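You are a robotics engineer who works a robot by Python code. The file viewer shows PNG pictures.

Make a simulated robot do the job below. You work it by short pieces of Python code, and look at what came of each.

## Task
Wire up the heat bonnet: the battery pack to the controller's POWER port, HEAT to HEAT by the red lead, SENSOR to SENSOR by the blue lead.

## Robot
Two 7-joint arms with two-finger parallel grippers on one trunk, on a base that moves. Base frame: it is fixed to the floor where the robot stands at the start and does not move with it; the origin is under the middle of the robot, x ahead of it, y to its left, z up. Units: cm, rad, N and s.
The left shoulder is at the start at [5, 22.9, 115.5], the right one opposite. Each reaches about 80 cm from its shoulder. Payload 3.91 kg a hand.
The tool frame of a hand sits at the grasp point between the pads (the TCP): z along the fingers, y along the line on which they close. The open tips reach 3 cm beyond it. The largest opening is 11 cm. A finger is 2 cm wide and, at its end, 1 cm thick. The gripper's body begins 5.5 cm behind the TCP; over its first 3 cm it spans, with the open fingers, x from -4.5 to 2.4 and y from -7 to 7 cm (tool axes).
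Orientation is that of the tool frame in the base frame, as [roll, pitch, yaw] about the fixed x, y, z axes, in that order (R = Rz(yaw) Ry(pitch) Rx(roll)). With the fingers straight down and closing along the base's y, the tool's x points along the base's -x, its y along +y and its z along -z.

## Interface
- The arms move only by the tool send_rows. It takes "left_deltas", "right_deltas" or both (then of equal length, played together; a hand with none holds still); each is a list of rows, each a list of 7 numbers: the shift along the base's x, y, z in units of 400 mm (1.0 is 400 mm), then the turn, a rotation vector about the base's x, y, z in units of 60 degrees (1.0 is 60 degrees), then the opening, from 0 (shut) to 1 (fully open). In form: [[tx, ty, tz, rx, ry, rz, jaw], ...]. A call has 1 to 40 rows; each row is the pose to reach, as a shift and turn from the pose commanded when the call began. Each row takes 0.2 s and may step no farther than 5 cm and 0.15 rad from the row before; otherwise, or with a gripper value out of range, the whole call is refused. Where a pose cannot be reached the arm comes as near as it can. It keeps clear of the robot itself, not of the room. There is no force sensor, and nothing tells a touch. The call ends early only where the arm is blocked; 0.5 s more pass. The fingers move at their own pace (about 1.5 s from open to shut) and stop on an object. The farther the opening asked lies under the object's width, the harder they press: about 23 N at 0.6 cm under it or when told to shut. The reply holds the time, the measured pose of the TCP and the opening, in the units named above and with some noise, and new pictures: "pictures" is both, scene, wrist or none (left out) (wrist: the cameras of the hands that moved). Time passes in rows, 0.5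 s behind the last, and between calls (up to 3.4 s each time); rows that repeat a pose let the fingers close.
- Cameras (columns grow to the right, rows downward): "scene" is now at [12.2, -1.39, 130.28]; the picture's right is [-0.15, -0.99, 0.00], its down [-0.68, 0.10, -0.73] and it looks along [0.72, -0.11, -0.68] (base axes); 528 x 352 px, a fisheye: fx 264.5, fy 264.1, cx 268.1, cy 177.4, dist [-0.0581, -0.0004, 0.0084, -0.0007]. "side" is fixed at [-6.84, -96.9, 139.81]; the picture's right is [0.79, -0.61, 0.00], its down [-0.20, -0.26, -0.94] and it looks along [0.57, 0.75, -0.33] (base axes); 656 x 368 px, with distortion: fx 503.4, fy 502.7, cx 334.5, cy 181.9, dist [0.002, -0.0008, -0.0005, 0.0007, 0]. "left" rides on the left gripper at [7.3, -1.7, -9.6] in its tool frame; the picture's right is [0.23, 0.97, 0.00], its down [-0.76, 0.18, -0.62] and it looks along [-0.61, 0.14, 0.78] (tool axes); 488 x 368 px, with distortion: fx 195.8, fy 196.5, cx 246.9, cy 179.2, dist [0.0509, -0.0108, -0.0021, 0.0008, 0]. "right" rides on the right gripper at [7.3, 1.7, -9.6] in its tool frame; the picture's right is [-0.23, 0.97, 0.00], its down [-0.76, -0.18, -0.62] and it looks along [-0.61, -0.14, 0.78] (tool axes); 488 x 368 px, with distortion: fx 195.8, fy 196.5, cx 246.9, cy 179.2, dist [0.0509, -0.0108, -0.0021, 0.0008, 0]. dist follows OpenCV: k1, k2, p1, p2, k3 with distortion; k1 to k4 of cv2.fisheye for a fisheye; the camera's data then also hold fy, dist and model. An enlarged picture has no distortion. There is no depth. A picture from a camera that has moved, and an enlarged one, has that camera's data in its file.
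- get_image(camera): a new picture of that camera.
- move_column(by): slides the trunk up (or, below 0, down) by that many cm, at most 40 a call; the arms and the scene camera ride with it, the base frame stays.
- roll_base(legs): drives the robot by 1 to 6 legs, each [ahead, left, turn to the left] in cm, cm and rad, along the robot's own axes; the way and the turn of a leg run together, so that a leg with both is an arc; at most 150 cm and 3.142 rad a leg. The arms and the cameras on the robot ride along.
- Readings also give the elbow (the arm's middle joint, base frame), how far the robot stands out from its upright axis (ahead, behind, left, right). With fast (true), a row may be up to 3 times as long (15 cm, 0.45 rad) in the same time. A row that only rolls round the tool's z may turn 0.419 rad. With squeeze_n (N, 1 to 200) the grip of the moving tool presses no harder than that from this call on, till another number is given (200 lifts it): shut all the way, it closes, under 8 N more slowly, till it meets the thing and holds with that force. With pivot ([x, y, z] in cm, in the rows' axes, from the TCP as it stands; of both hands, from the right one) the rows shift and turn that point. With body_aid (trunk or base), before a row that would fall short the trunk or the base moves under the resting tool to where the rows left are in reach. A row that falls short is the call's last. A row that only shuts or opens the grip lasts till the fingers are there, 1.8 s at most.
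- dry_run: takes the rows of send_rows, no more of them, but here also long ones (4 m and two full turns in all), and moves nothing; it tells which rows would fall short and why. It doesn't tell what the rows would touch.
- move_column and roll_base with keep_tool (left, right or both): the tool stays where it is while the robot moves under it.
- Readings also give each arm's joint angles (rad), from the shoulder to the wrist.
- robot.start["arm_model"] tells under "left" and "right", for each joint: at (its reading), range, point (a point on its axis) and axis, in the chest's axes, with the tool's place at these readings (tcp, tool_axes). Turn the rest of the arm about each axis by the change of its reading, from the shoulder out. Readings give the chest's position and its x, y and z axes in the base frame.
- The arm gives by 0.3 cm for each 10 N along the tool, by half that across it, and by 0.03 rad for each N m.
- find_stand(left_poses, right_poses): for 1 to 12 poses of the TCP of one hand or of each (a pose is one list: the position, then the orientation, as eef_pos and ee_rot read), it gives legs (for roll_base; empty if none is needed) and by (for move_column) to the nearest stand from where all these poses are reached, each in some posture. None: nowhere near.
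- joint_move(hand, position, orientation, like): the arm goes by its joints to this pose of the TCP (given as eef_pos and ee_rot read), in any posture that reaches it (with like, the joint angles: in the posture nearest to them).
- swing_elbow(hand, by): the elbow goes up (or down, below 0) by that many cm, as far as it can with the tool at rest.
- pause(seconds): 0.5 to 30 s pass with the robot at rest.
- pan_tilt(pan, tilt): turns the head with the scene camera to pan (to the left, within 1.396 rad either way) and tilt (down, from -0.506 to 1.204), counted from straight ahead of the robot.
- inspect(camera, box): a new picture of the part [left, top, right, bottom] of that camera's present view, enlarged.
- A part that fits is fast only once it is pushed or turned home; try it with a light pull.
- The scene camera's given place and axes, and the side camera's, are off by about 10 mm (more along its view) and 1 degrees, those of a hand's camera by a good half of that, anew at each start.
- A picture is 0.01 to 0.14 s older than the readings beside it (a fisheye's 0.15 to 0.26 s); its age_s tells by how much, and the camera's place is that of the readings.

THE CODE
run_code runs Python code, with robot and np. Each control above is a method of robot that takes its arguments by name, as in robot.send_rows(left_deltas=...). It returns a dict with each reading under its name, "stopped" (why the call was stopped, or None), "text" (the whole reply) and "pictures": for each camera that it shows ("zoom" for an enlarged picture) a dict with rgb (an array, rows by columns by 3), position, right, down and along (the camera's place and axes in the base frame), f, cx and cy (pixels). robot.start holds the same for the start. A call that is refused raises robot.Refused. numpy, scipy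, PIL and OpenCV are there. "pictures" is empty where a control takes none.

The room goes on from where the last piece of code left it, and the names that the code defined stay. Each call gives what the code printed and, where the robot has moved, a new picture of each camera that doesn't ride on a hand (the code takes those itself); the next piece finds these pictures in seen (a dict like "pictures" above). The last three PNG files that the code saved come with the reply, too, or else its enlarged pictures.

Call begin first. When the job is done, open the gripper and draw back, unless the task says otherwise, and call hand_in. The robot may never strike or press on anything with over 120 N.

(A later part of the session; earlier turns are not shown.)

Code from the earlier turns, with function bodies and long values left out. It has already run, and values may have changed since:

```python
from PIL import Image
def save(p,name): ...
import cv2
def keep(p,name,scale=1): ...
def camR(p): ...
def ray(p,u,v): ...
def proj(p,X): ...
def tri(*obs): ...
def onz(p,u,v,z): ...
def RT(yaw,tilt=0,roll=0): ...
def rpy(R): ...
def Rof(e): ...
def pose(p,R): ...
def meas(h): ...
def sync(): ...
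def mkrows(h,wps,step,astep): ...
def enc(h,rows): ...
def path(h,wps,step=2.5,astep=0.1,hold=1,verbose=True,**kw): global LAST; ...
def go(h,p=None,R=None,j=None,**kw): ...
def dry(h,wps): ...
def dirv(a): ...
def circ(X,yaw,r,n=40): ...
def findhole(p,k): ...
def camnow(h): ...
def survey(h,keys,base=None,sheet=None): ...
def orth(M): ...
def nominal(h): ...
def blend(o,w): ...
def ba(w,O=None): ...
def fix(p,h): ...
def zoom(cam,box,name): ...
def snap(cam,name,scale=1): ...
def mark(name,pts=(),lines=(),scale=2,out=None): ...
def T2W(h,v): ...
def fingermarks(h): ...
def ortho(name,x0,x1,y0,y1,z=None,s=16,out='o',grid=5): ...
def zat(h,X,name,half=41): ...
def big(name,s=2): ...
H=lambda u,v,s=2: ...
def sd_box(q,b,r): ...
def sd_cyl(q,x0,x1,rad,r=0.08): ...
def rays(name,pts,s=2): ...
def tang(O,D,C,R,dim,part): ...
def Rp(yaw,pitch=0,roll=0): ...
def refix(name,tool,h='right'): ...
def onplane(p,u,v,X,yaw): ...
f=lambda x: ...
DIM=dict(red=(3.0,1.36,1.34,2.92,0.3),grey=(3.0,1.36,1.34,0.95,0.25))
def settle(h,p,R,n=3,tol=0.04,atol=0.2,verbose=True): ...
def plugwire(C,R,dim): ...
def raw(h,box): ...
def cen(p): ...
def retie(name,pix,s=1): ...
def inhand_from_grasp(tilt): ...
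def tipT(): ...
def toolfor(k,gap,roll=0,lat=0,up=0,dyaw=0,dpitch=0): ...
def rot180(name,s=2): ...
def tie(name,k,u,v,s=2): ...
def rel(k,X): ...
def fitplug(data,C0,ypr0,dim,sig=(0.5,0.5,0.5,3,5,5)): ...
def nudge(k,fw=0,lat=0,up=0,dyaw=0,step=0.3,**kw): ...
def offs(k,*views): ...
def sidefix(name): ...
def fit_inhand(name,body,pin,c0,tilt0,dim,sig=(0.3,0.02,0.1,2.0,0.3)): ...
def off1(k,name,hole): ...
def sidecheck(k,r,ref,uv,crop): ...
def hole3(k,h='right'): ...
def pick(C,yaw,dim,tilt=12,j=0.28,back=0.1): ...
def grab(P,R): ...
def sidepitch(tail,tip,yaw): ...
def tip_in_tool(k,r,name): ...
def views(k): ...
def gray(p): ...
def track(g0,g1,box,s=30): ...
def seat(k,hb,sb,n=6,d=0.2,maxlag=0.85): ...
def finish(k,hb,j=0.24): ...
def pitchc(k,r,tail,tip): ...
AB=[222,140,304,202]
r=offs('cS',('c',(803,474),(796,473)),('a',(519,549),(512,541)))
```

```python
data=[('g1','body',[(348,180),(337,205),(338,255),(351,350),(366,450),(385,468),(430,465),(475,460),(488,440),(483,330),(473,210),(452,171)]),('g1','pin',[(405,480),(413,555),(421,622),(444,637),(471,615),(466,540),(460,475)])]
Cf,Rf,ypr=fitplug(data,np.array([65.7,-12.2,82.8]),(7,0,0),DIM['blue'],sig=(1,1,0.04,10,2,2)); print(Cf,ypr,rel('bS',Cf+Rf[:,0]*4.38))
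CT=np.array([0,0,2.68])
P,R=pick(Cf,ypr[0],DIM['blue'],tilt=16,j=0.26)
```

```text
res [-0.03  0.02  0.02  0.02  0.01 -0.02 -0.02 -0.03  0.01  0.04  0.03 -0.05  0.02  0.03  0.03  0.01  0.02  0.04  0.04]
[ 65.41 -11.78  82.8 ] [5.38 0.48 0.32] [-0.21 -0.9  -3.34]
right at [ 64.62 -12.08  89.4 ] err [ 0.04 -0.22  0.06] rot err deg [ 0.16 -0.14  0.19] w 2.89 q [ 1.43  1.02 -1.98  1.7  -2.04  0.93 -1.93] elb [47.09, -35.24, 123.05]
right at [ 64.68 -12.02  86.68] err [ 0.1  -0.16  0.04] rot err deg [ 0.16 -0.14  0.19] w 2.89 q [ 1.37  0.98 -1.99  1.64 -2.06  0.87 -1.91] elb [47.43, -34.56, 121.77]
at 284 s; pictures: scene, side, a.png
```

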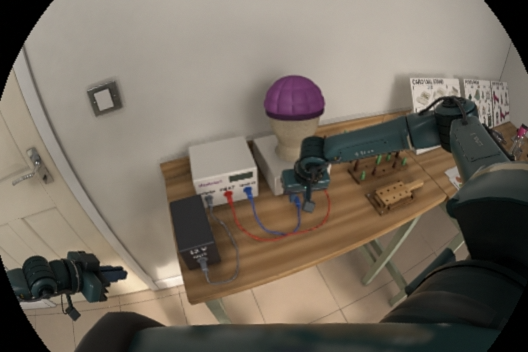

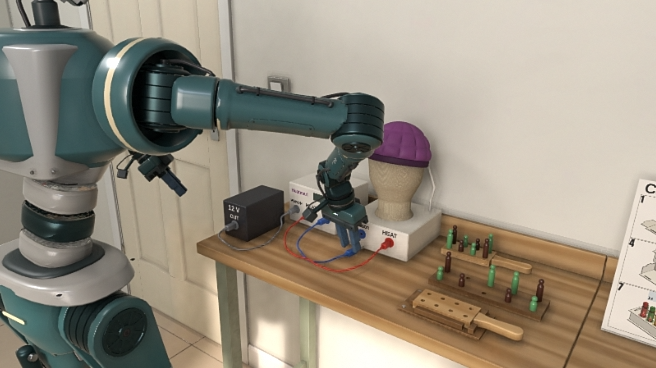

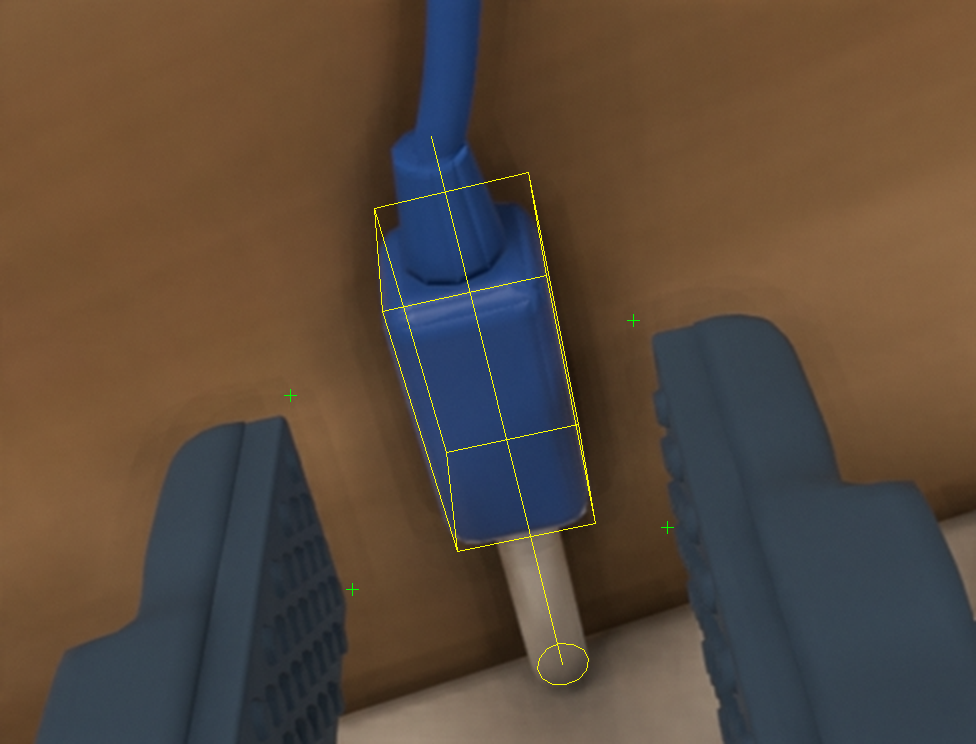

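```python
P=P+dirv(5)*0.1+[0,0.05,0.05]
go('right',P+[0,0,0.4],R,step=0.5,verbose=False); go('right',P,R,step=0.3)
go('right',j=0.0,hold=4)
path('right',[(P+[-0.6,0,0.4],R,None),(P+[-1.5,0,2.5],R,None)],step=0.5)
zoom('right',[205,110,325,200],'b'); big('b')
IH=inhand_from_grasp(16); IH['c']=np.array([-0.1,0.03,2.72]); IH['dim']=DIM['blue']
Pb,Rb=toolfor('bS',1.5); print(Pb)
path('right',[(Pb+[-0.5,0,0],Rb,None),(Pb,Rb,None)],step=0.7,astep=0.06)
AB=[222,137,304,199]; SB=[320,214,390,254]
views('bS')
```

```text
right at [ 64.64 -11.87  85.54] err [-0.04 -0.07  0.15] rot err deg [ 0.16 -0.14  0.19] w 2.89 q [ 1.34  0.96 -1.99  1.61 -2.08  0.85 -1.9 ] elb [47.53, -34.14, 120.8]
right at [ 64.53 -11.93  85.56] err [-0.15 -0.13  0.17] rot err deg [ 0.16 -0.14  0.19] w 1.31 q [ 1.34  0.97 -1.99  1.61 -2.08  0.85 -1.9 ] elb [47.46, -33.74, 121.36]
right at [ 63.31 -11.85  87.93] err [ 0.13 -0.05  0.04] rot err deg [ 0.16 -0.14  0.19] w 1.31 q [ 1.38  1.02 -1.98  1.72 -2.09  0.92 -1.87] elb [46.75, -35.67, 122.32]
[ 63.29 -12.45  88.76]
right at [ 63.19 -12.5   88.87] err [-0.1  -0.05  0.11] rot err deg [ 0.24 -0.09 -0.11] w 1.31 q [ 1.41  1.07 -2.    1.74 -2.04  0.86 -2.12] elb [46.11, -36.73, 122.93]
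at 290 s; pictures: scene, side, b.png, a.png, c.png
```

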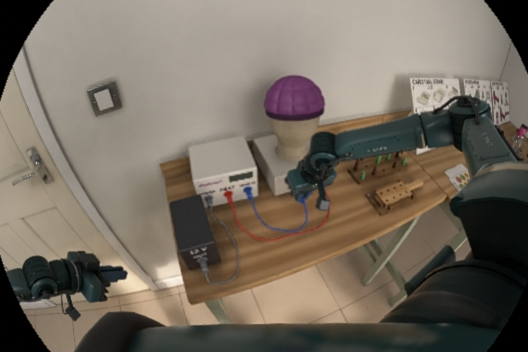

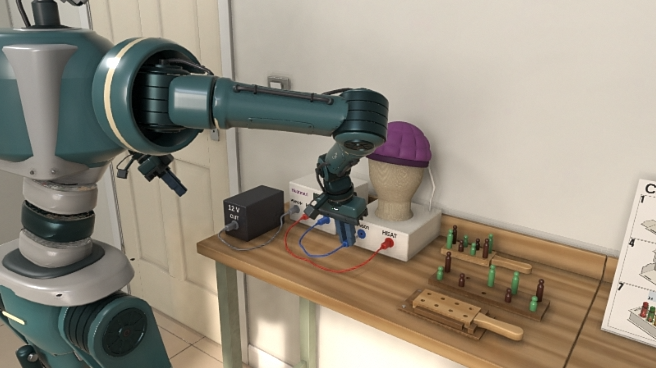

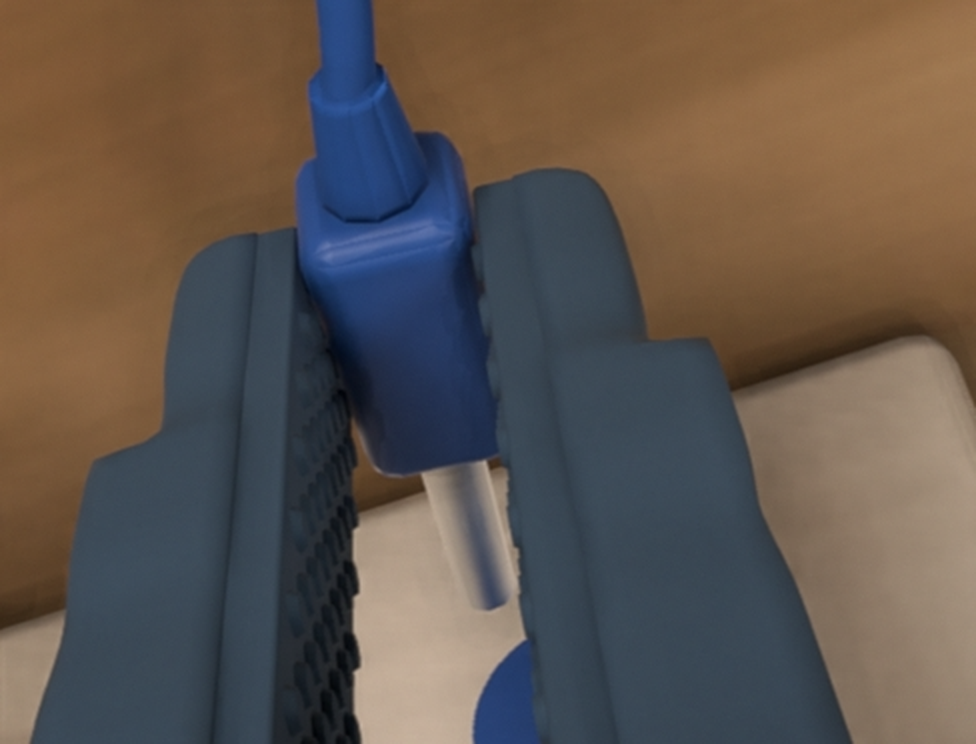

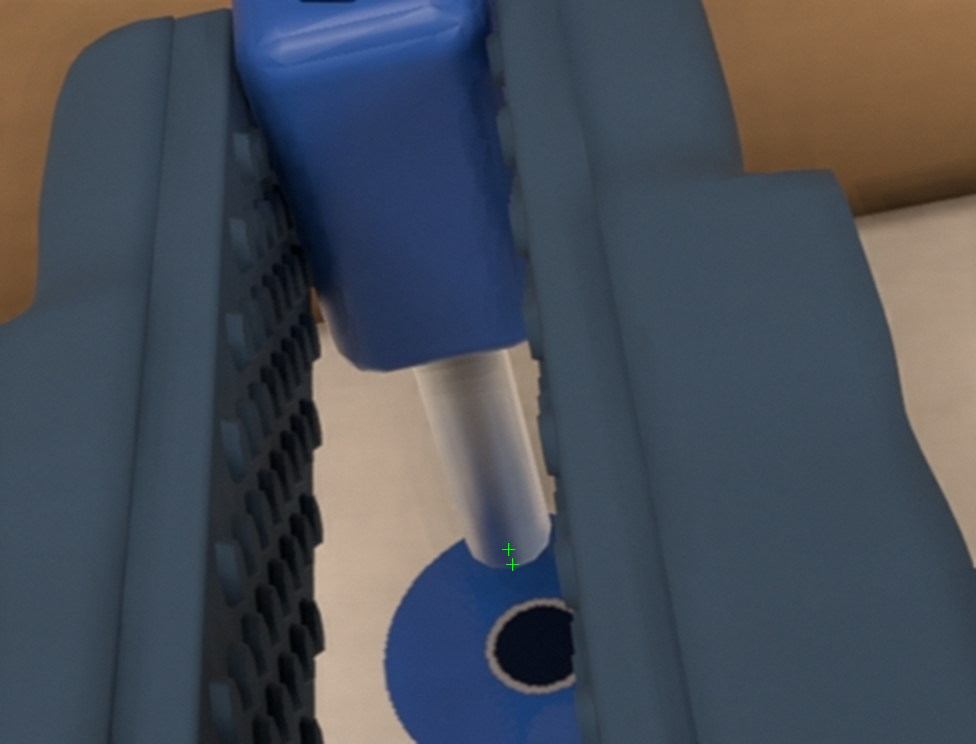

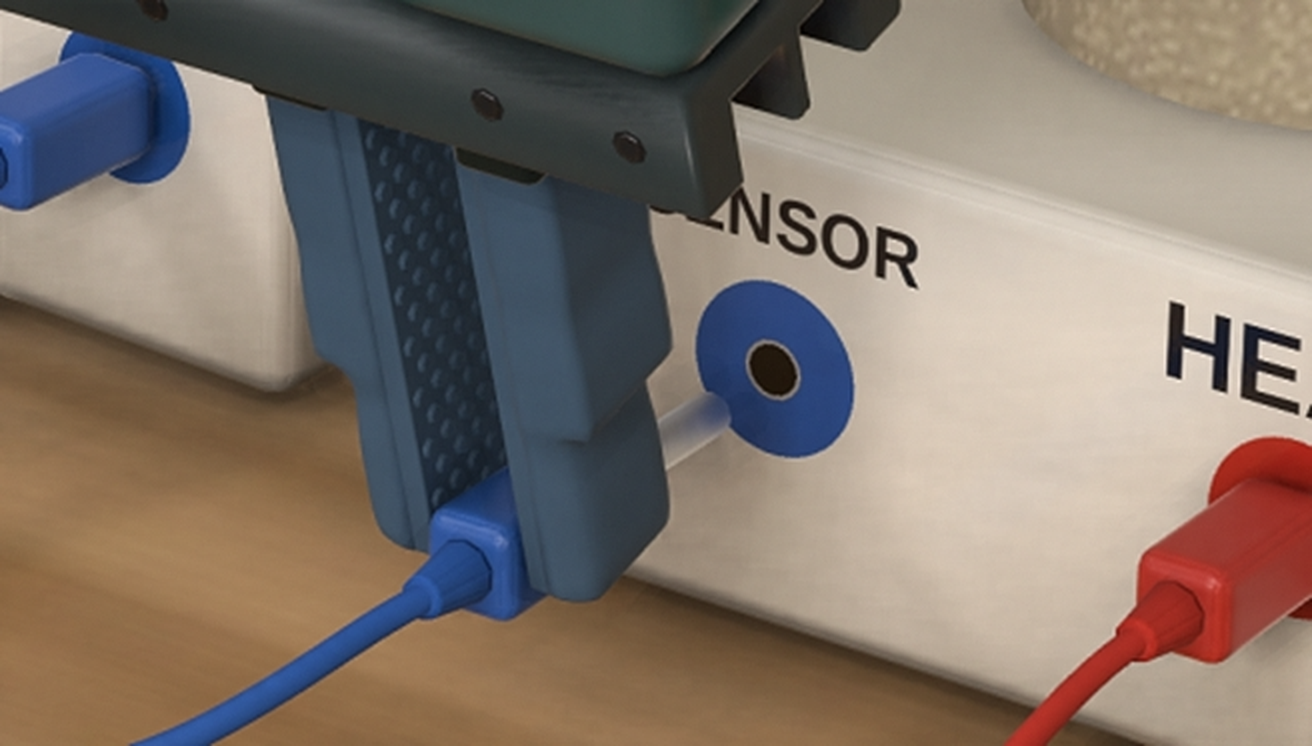

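```python
r=offs('bS',('c',(773,369),(714,412)),('a',(540,646),(507,537)))
pitchc('bS',r,(420,596),(714,412))
tt=tip_in_tool('bS',r,'a'); print(tt,tipT()); IH['c']=IH['c']+tt-tipT()
nudge('bS',-r[0]-0.45,-r[1],-r[2])
views('bS')
```

```text
tip rel (fw,left,up) [-1.51 -0.03 -0.06] [0.0, 0.0]
pitch -0.45394103655549506 6.960654759728605
[-4.35  0.03  4.12] [-4.31  0.03  3.93]
right at [ 64.29 -12.11  88.99] err [-0.    0.01  0.17] rot err deg [ 0.24 -0.09 -0.11] w 1.31 q [ 1.41  1.05 -1.98  1.71 -2.02  0.86 -2.15] elb [46.31, -36.14, 122.79]
at 292 s; pictures: scene, side, a.png, c.png
```

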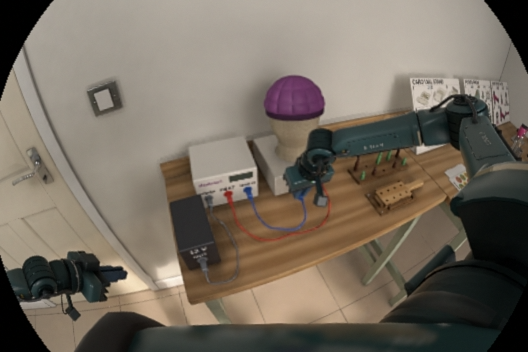

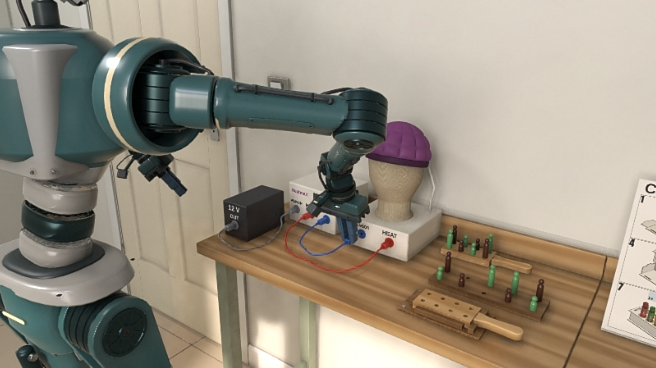

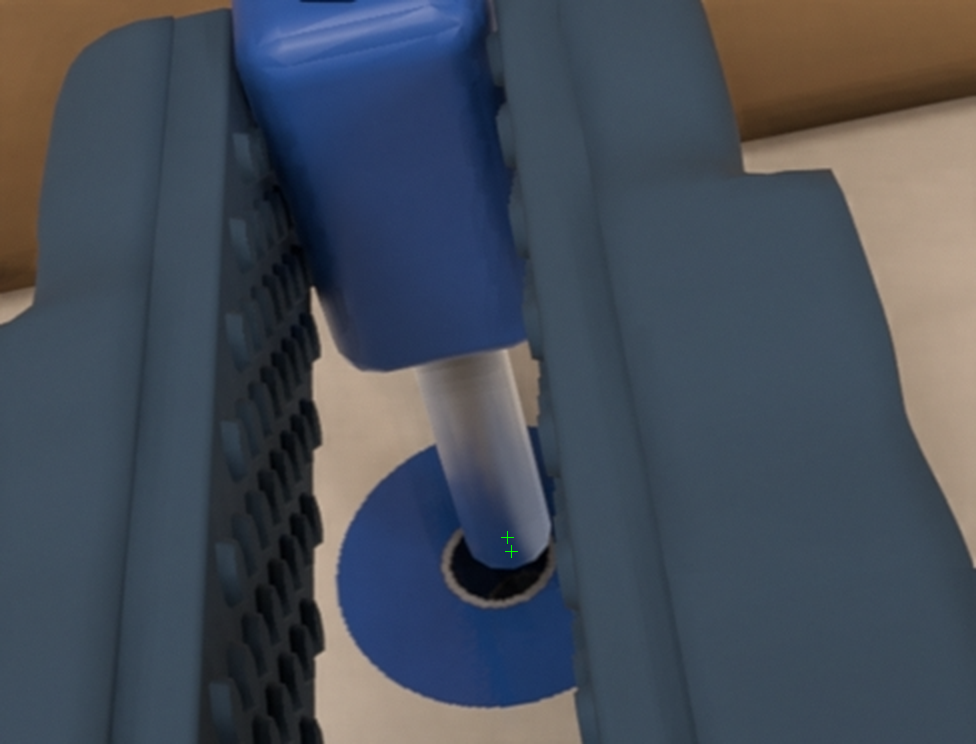

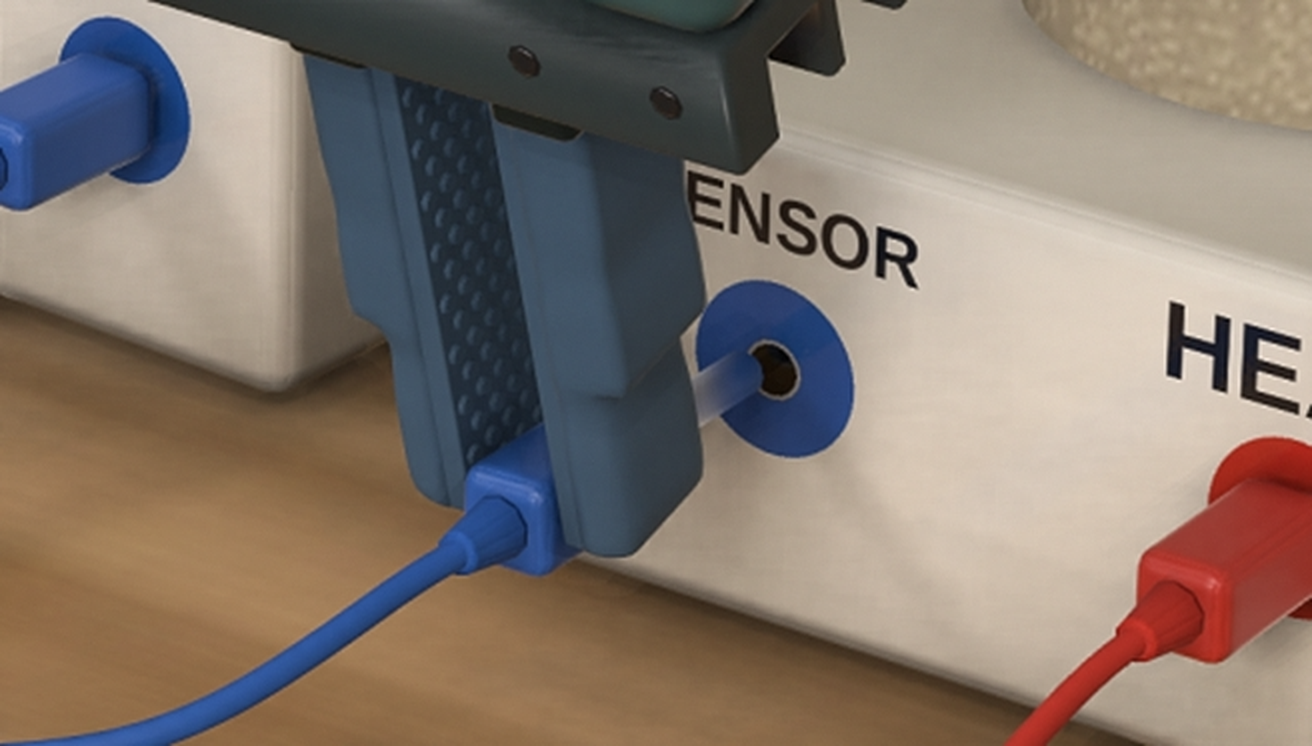

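```python
r=offs('bS',('c',(773,369),(747,371)),('a',(498,560),(507,537)))
nudge('bS',-r[0]-0.22,-r[1]*0.7,-r[2]*0.7,step=0.15)
views('bS')
```

```text
tip rel (fw,left,up) [-0.46  0.13  0.11] [0.01, 0.01]
right at [ 64.44 -12.14  88.85] err [-0.11 -0.01  0.11] rot err deg [ 0.24 -0.09 -0.22] w 1.31 q [ 1.41  1.04 -1.98  1.69 -2.01  0.86 -2.16] elb [46.23, -35.97, 122.88]
at 292 s; pictures: scene, side, a.png, c.png
```

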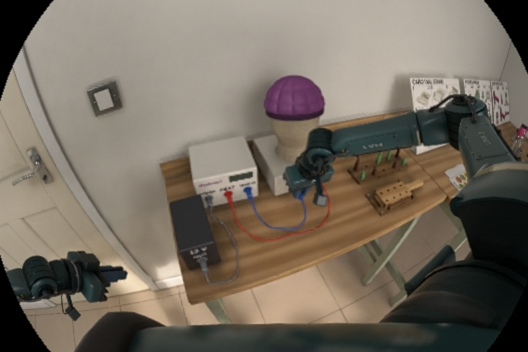

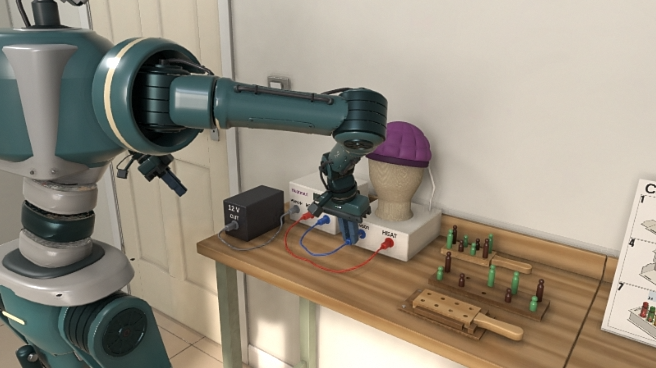

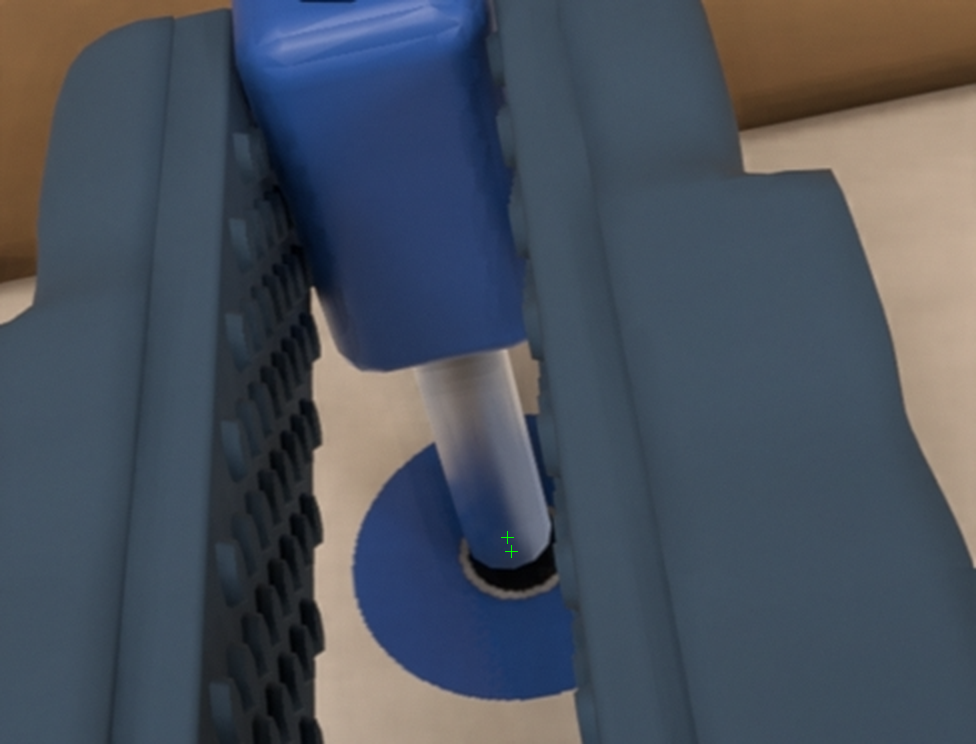

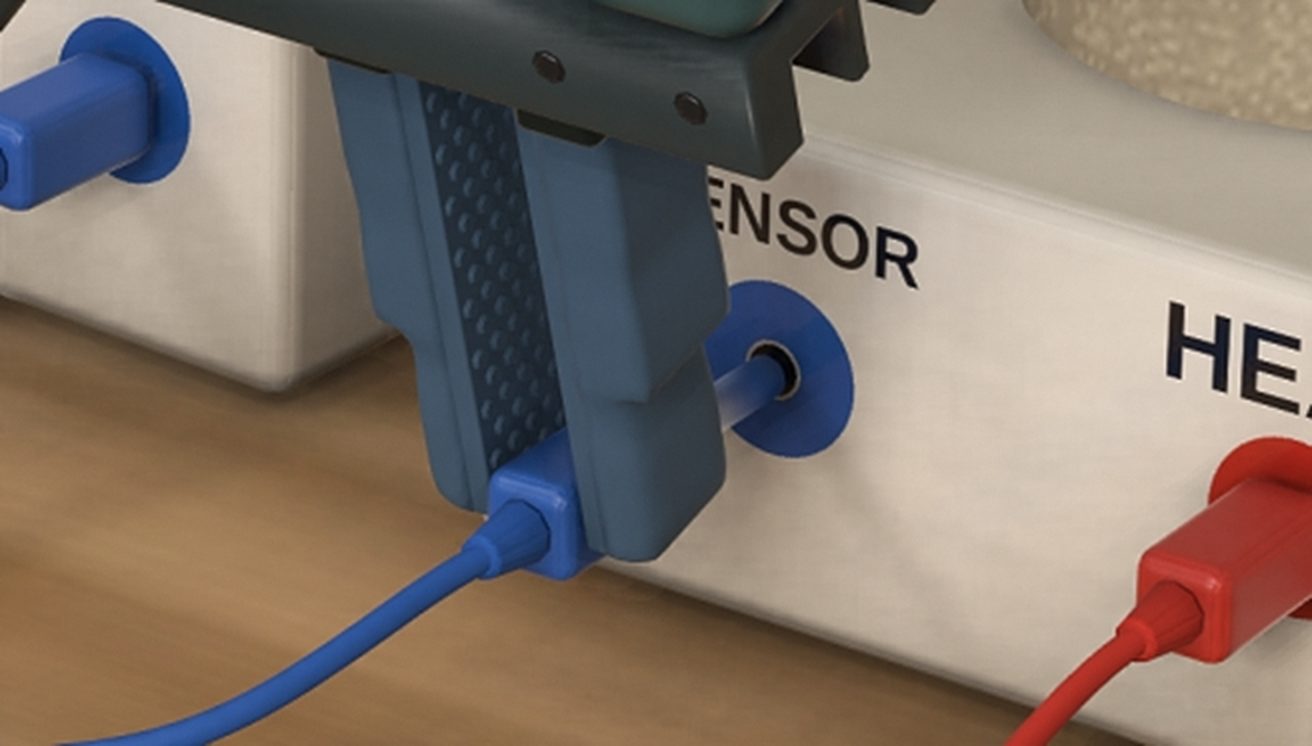

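```python
r=offs('bS',('c',(773,369),(769,376)),('a',(513,552),(507,537)))
nudge('bS',0.1,-r[1]*0.5,-r[2]*0.5,step=0.15)
nudge('bS',0.9,0,0,step=0.15)
views('bS')
```

```text
tip rel (fw,left,up) [-0.13 -0.02 -0.05] [0.0, 0.0]
right at [ 64.44 -12.14  88.84] err [-0.2  -0.05  0.07] rot err deg [ 0.24 -0.09 -0.22] w 1.31 q [ 1.41  1.04 -1.98  1.69 -2.01  0.86 -2.16] elb [46.23, -35.97, 122.88]
right at [ 65.52 -11.92  89.02] err [ 0.02 -0.09  0.25] rot err deg [0.22 0.14 0.08] w 1.31 q [ 1.44  1.02 -2.01  1.64 -1.96  0.84 -2.2 ] elb [47.19, -35.1, 122.99]
at 294 s; pictures: scene, side, a.png, c.png
```

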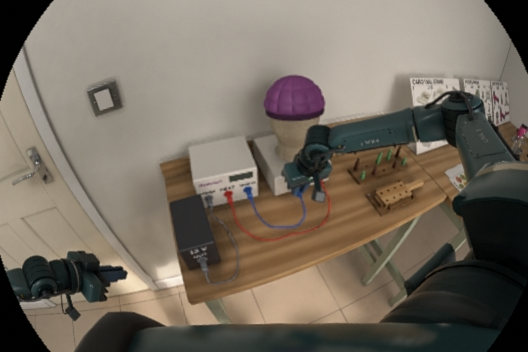

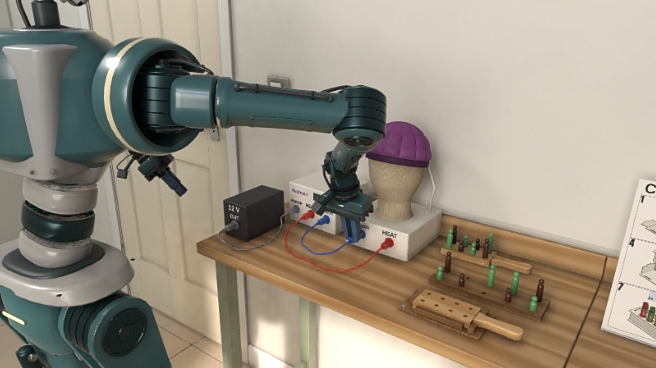

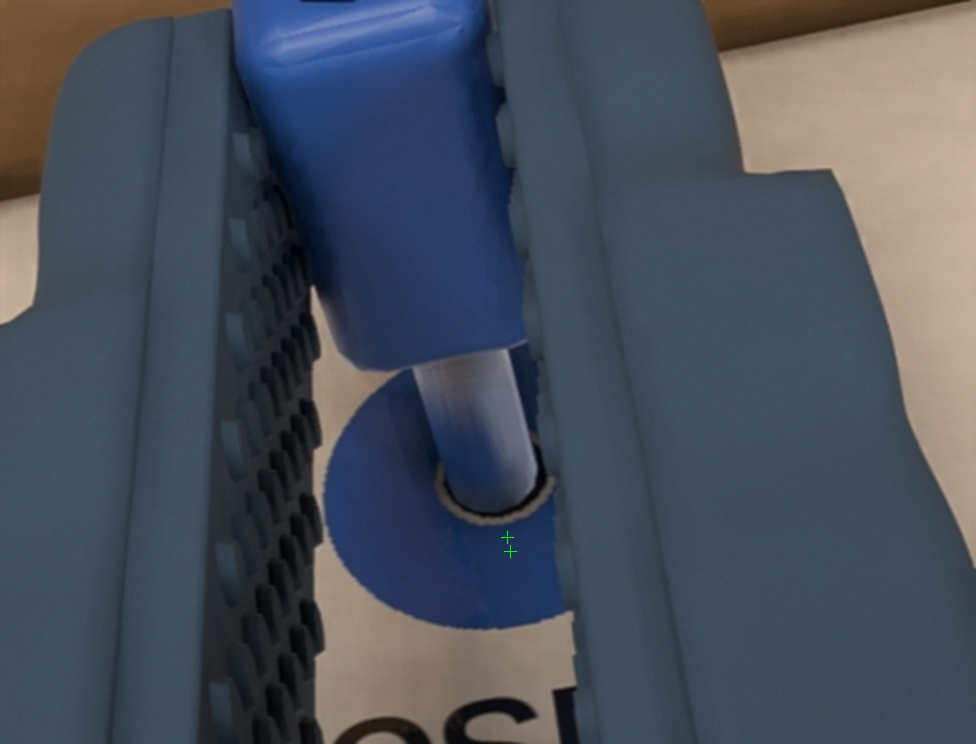

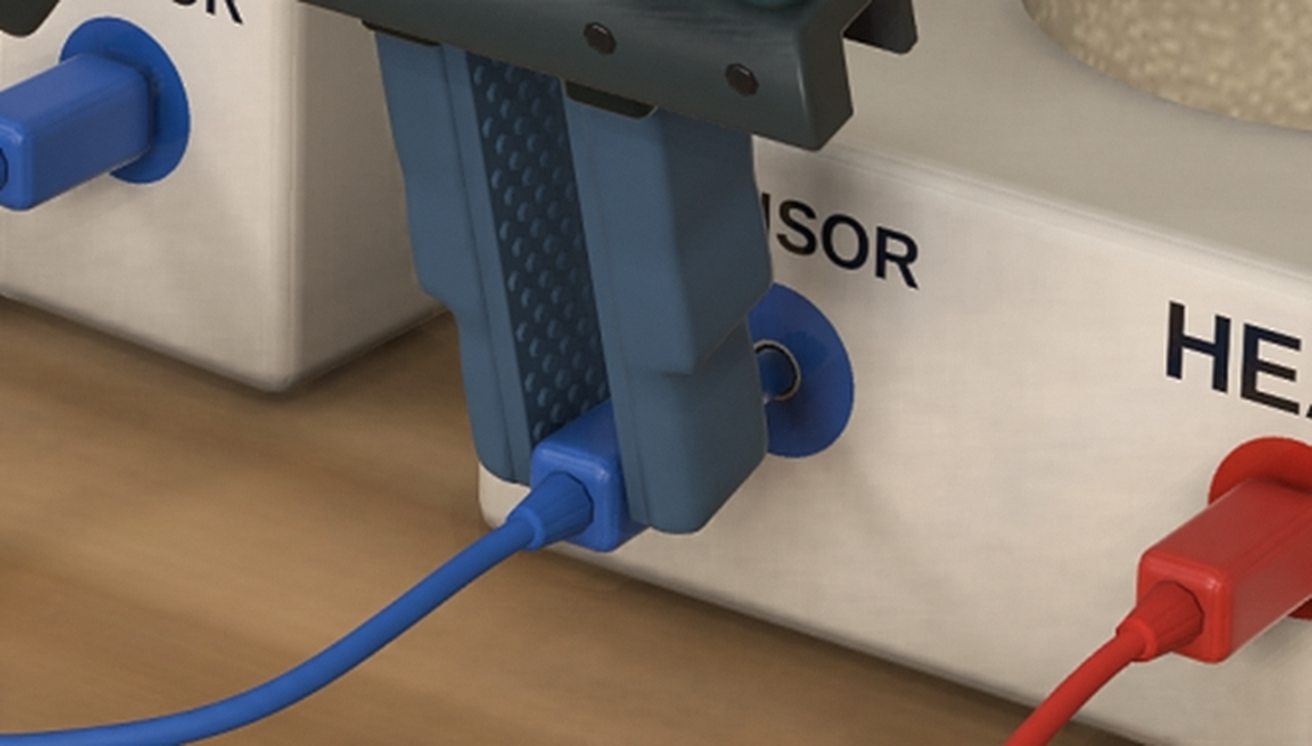

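```python
nudge('bS',2.0,0,0,step=0.15)
zoom('right',AB,'b'); big('b')
seat('bS',(180,240,270,345),(570,140,650,215),n=8,maxlag=0.8)
```

```text
right at [ 67.07 -11.38  88.97] err [-0.34 -0.14  0.2 ] rot err deg [ 0.12  0.65 -0.02] w 1.31 q [ 1.43  0.98 -2.    1.57 -1.9   0.84 -2.25] elb [47.65, -33.87, 122.67]
0 panel px [-2.53 -6.81] 0.99 box px [ 0.   -0.01] 1.0 lag 0.49
1 panel px [ -5.07 -15.12] 0.97 box px [ 0.01 -0.01] 1.0 lag 0.47
2 panel px [ -7.5  -22.79] 0.94 box px [ 0.01 -0.02] 1.0 lag 0.49
3 panel px [ -7.99 -23.44] 0.94 box px [ 0.02 -0.02] 1.0 lag 0.68
4 panel px [ -8.47 -23.11] 0.95 box px [ 0.03 -0.03] 1.0 lag 0.85
at 301 s; pictures: scene, side, b.png, a.png, c.png
```

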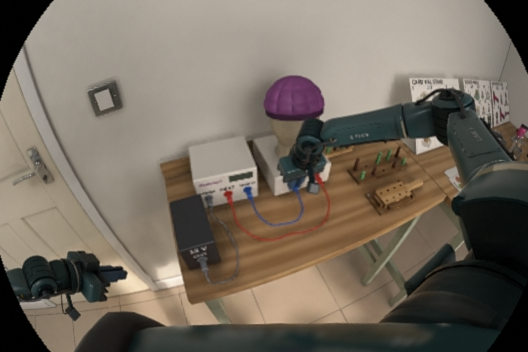

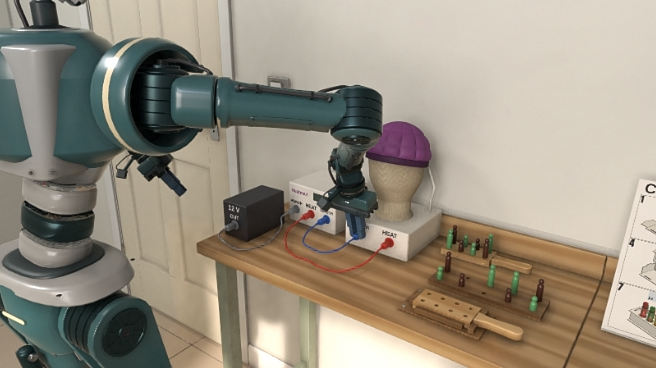

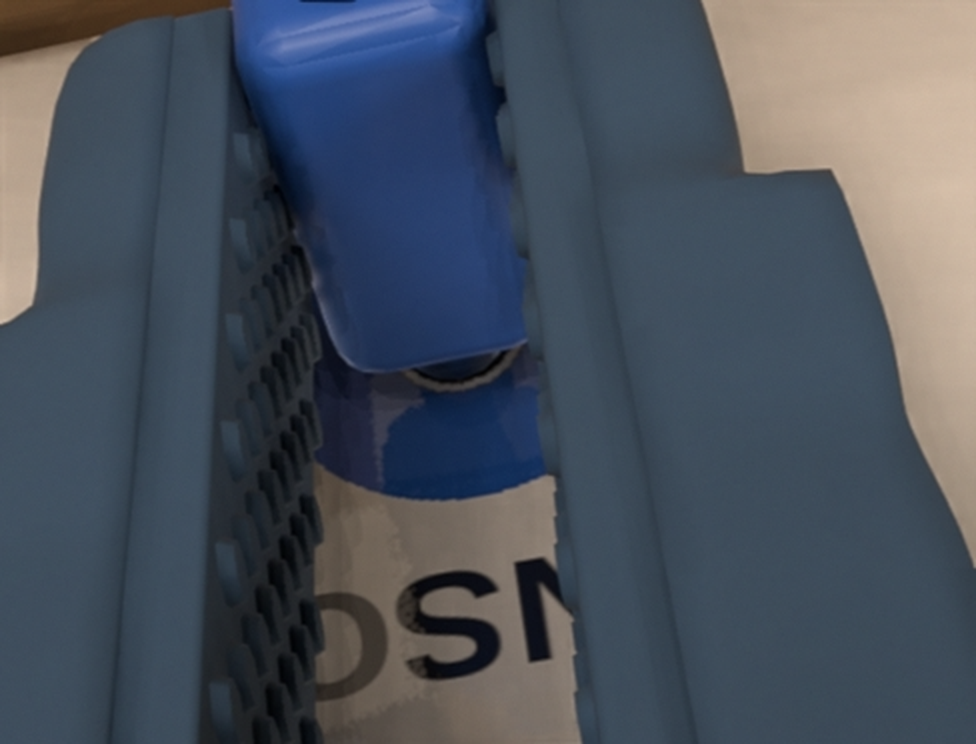

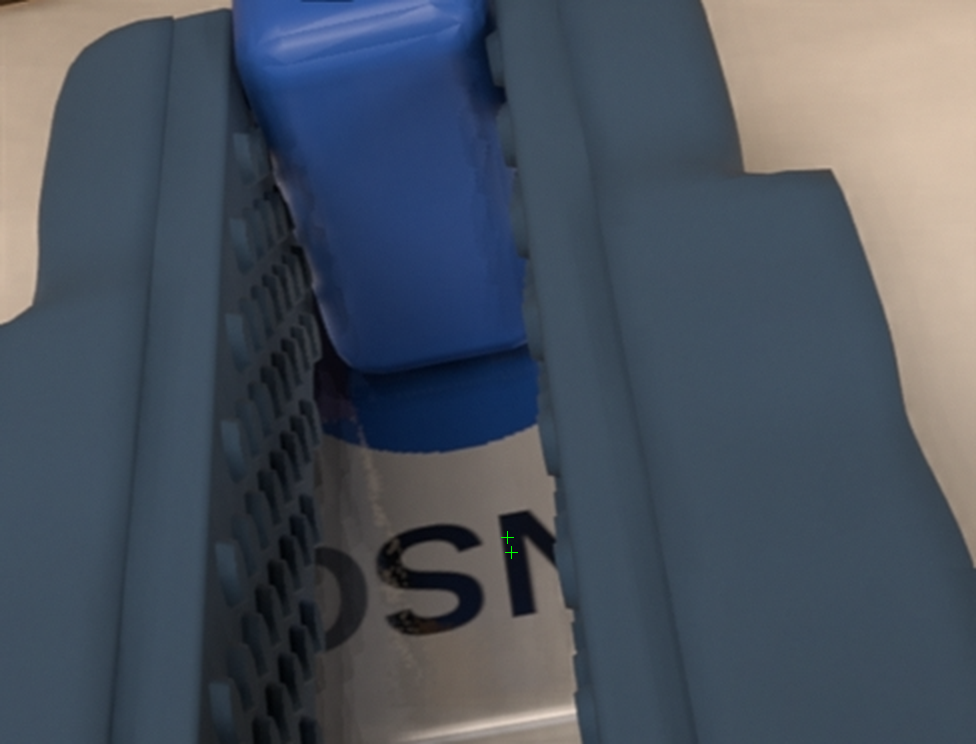

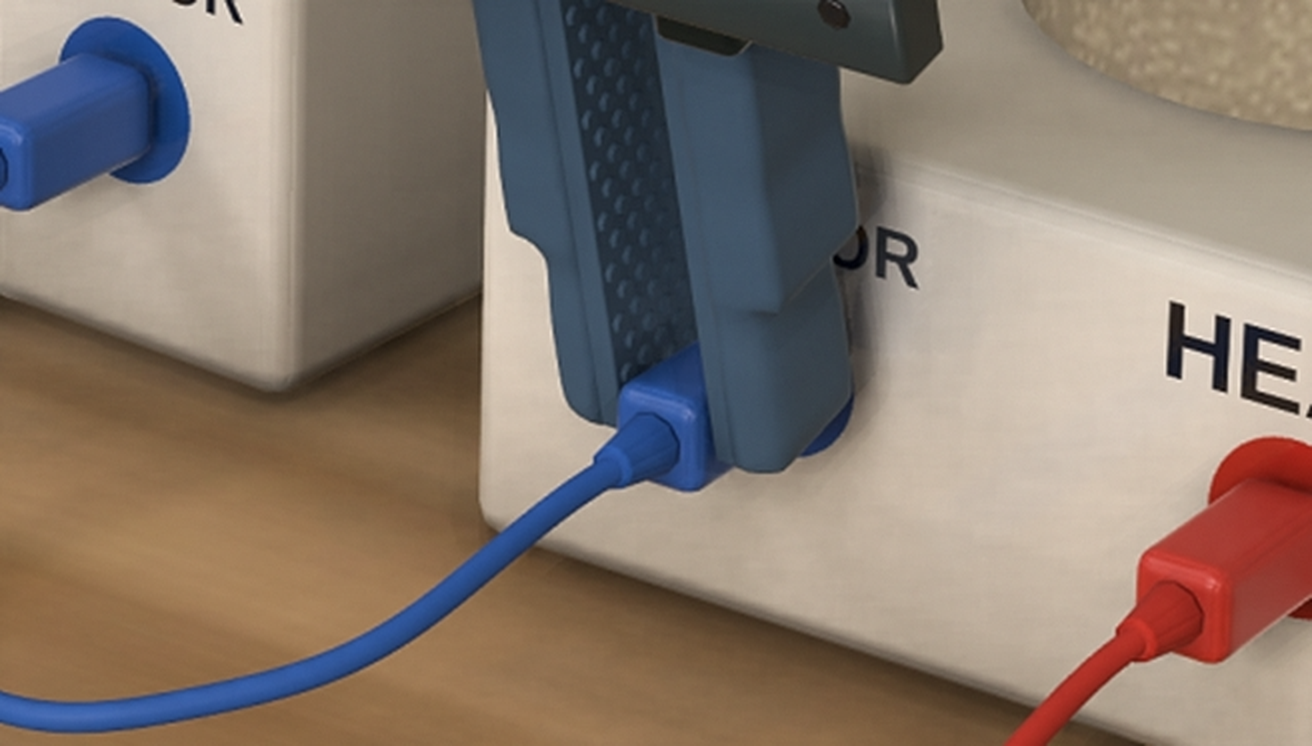

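```python
finish('bS',(180,215,270,320))
path('right',[((58,-12,100),RT(15,12),1.0),((47,-18,112),RT(10,5),1.0)],step=2,hold=3)
path('left',[((38,35,105),RT(-10,20),1.0),((34,38,114),RT(20,5),1.0)],step=2,hold=3)
robot.pause(seconds=3)
zoom('side',[210,175,420,293],'b'); big('b')
zoom('scene',[160,140,350,295],'a'); big('a')
```

```text
after pull: panel px [1.44 3.06] 0.98 lag -0.12
pressed back: panel px [0.37 1.47] 0.99
right at [ 67.53 -11.15  88.94] err [-0.1   0.02  0.17] rot err deg [ 0.15  0.36 -0.03] w 2.59 q [ 1.43  0.96 -1.99  1.54 -1.9   0.84 -2.26] elb [47.65, -33.34, 122.61]
right at [ 64.23 -12.19  93.68] err [0.26 0.11 0.03] rot err deg [ 0.13  0.24 -0.11] w 2.59 q [ 1.52  1.11 -1.97  1.79 -1.94  0.97 -2.19] elb [45.76, -37.8, 124.39]
right at [ 46.75 -18.17 112.11] err [-0.25 -0.17  0.11] rot err deg [ 0.12  0.15 -0.1 ] w 11.0 q [ 1.88  1.56 -1.68  2.44 -1.5   1.66 -2.03] elb [35.35, -46.34, 127.26]
left at [ 33.89  37.98 113.84] err [-0.11 -0.02 -0.16] rot err deg [ 0.08 -0.14 -0.48] w 11.01 q [ 2.01  1.04 -1.85  2.1  -1.41  1.5  -2.18] elb [6.61, 52.96, 132.67]
at 318 s; pictures: scene, side, c.png, b.png, a.png
```

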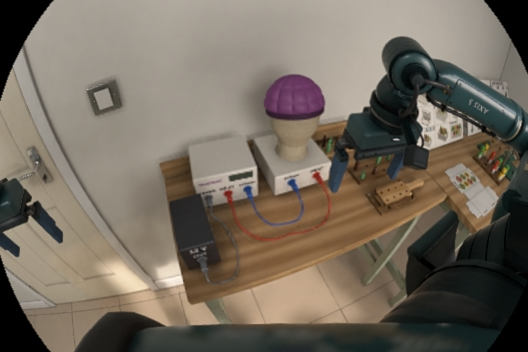

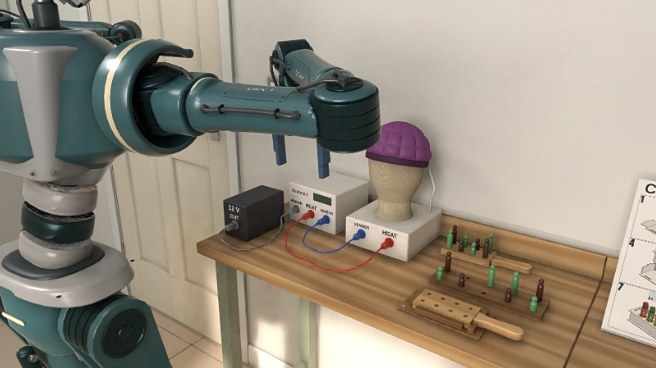

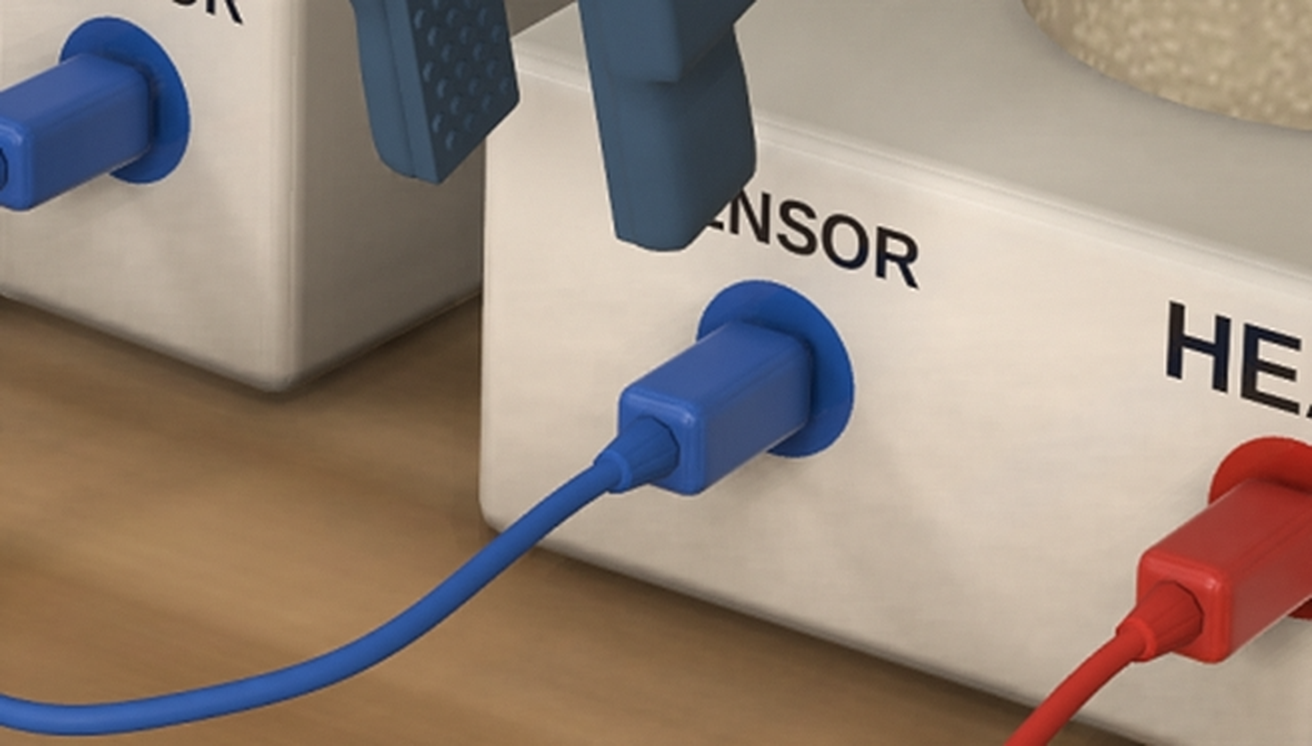

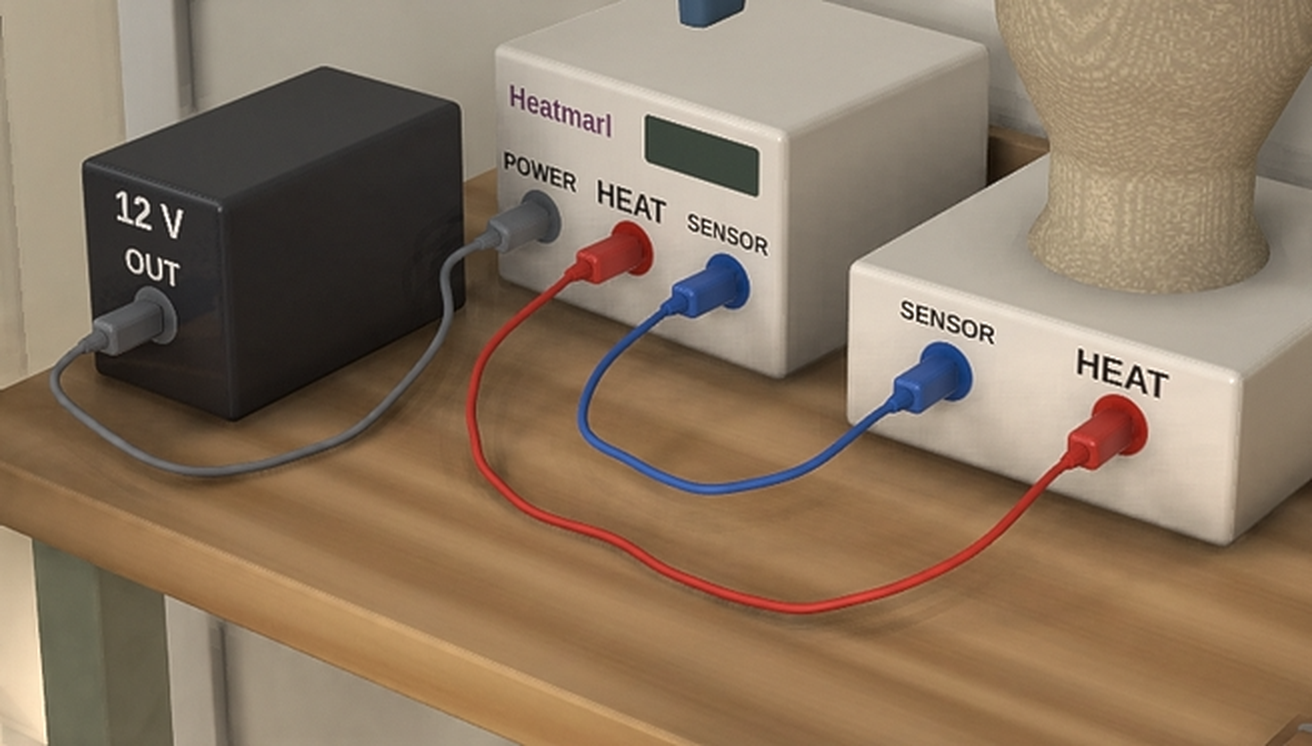

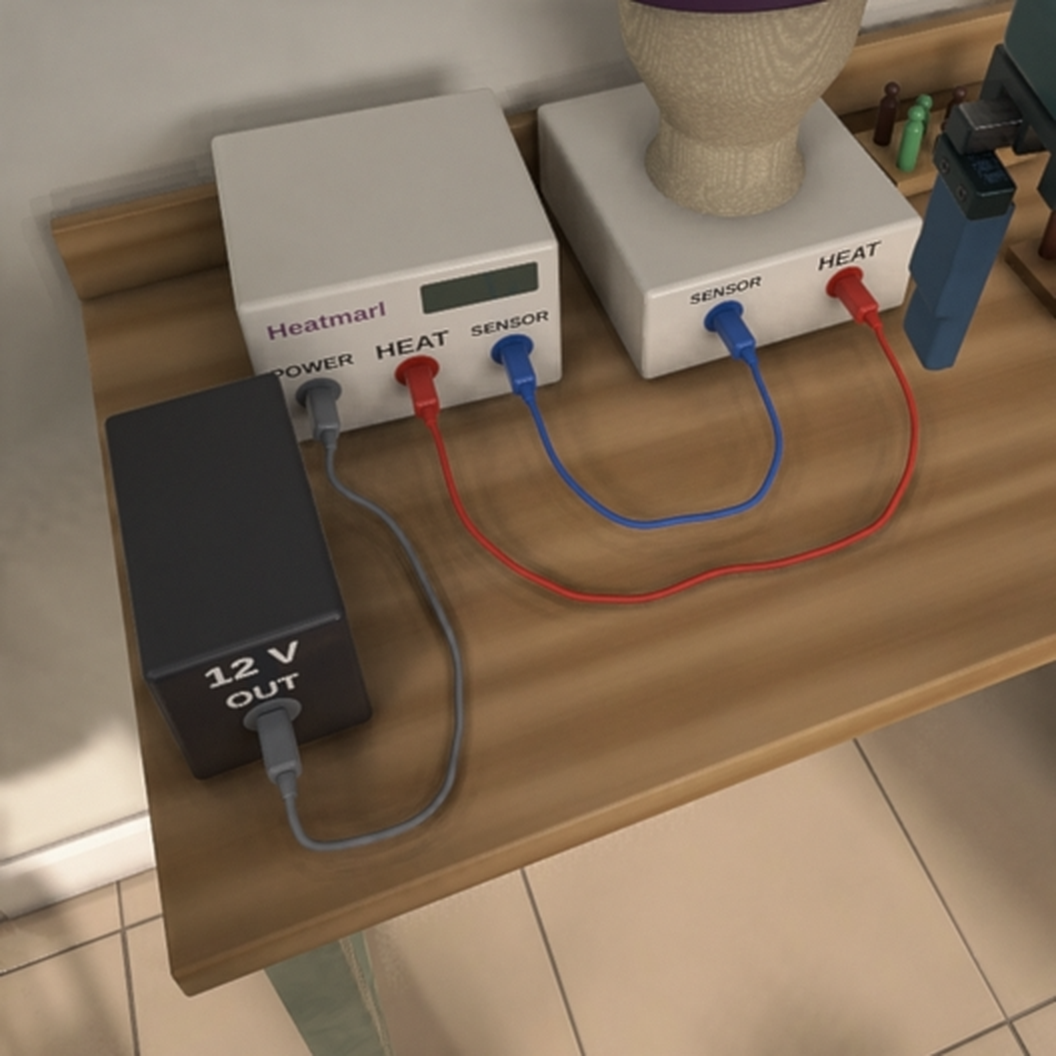

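```python
BX={'bat':[205,208,275,248],'ctl':[277,196,347,236],'bon':[340,220,410,260]}
A={k:raw('side',b) for k,b in BX.items()}
robot.pause(seconds=15)
B={k:raw('side',b) for k,b in BX.items()}
for k in BX:
    a,b=[cv2.GaussianBlur(gray(p),(0,0),1.5) for p in (A[k],B[k])]; b*=a.mean()/b.mean(); print(k,'max diff',np.abs(a-b).max().round(1))
Image.fromarray(np.vstack([np.asarray(B[k]['rgb']) for k in BX]).astype(np.uint8)).save('fin.png')
now=robot.get_image(camera='side')['pictures']['side']['rgb']; st=robot.start['pictures']['side']['rgb']
Image.fromarray(np.vstack([np.asarray(st)[110:,190:],np.asarray(now)[110:,190:]]).astype(np.uint8)).resize((932,1032),Image.LANCZOS).save('cmp.png')
```

```text
bat max diff 1.1
ctl max diff 1.1
bon max diff 1.2
at 333 s; pictures: scene, side, fin.png, cmp.png
```

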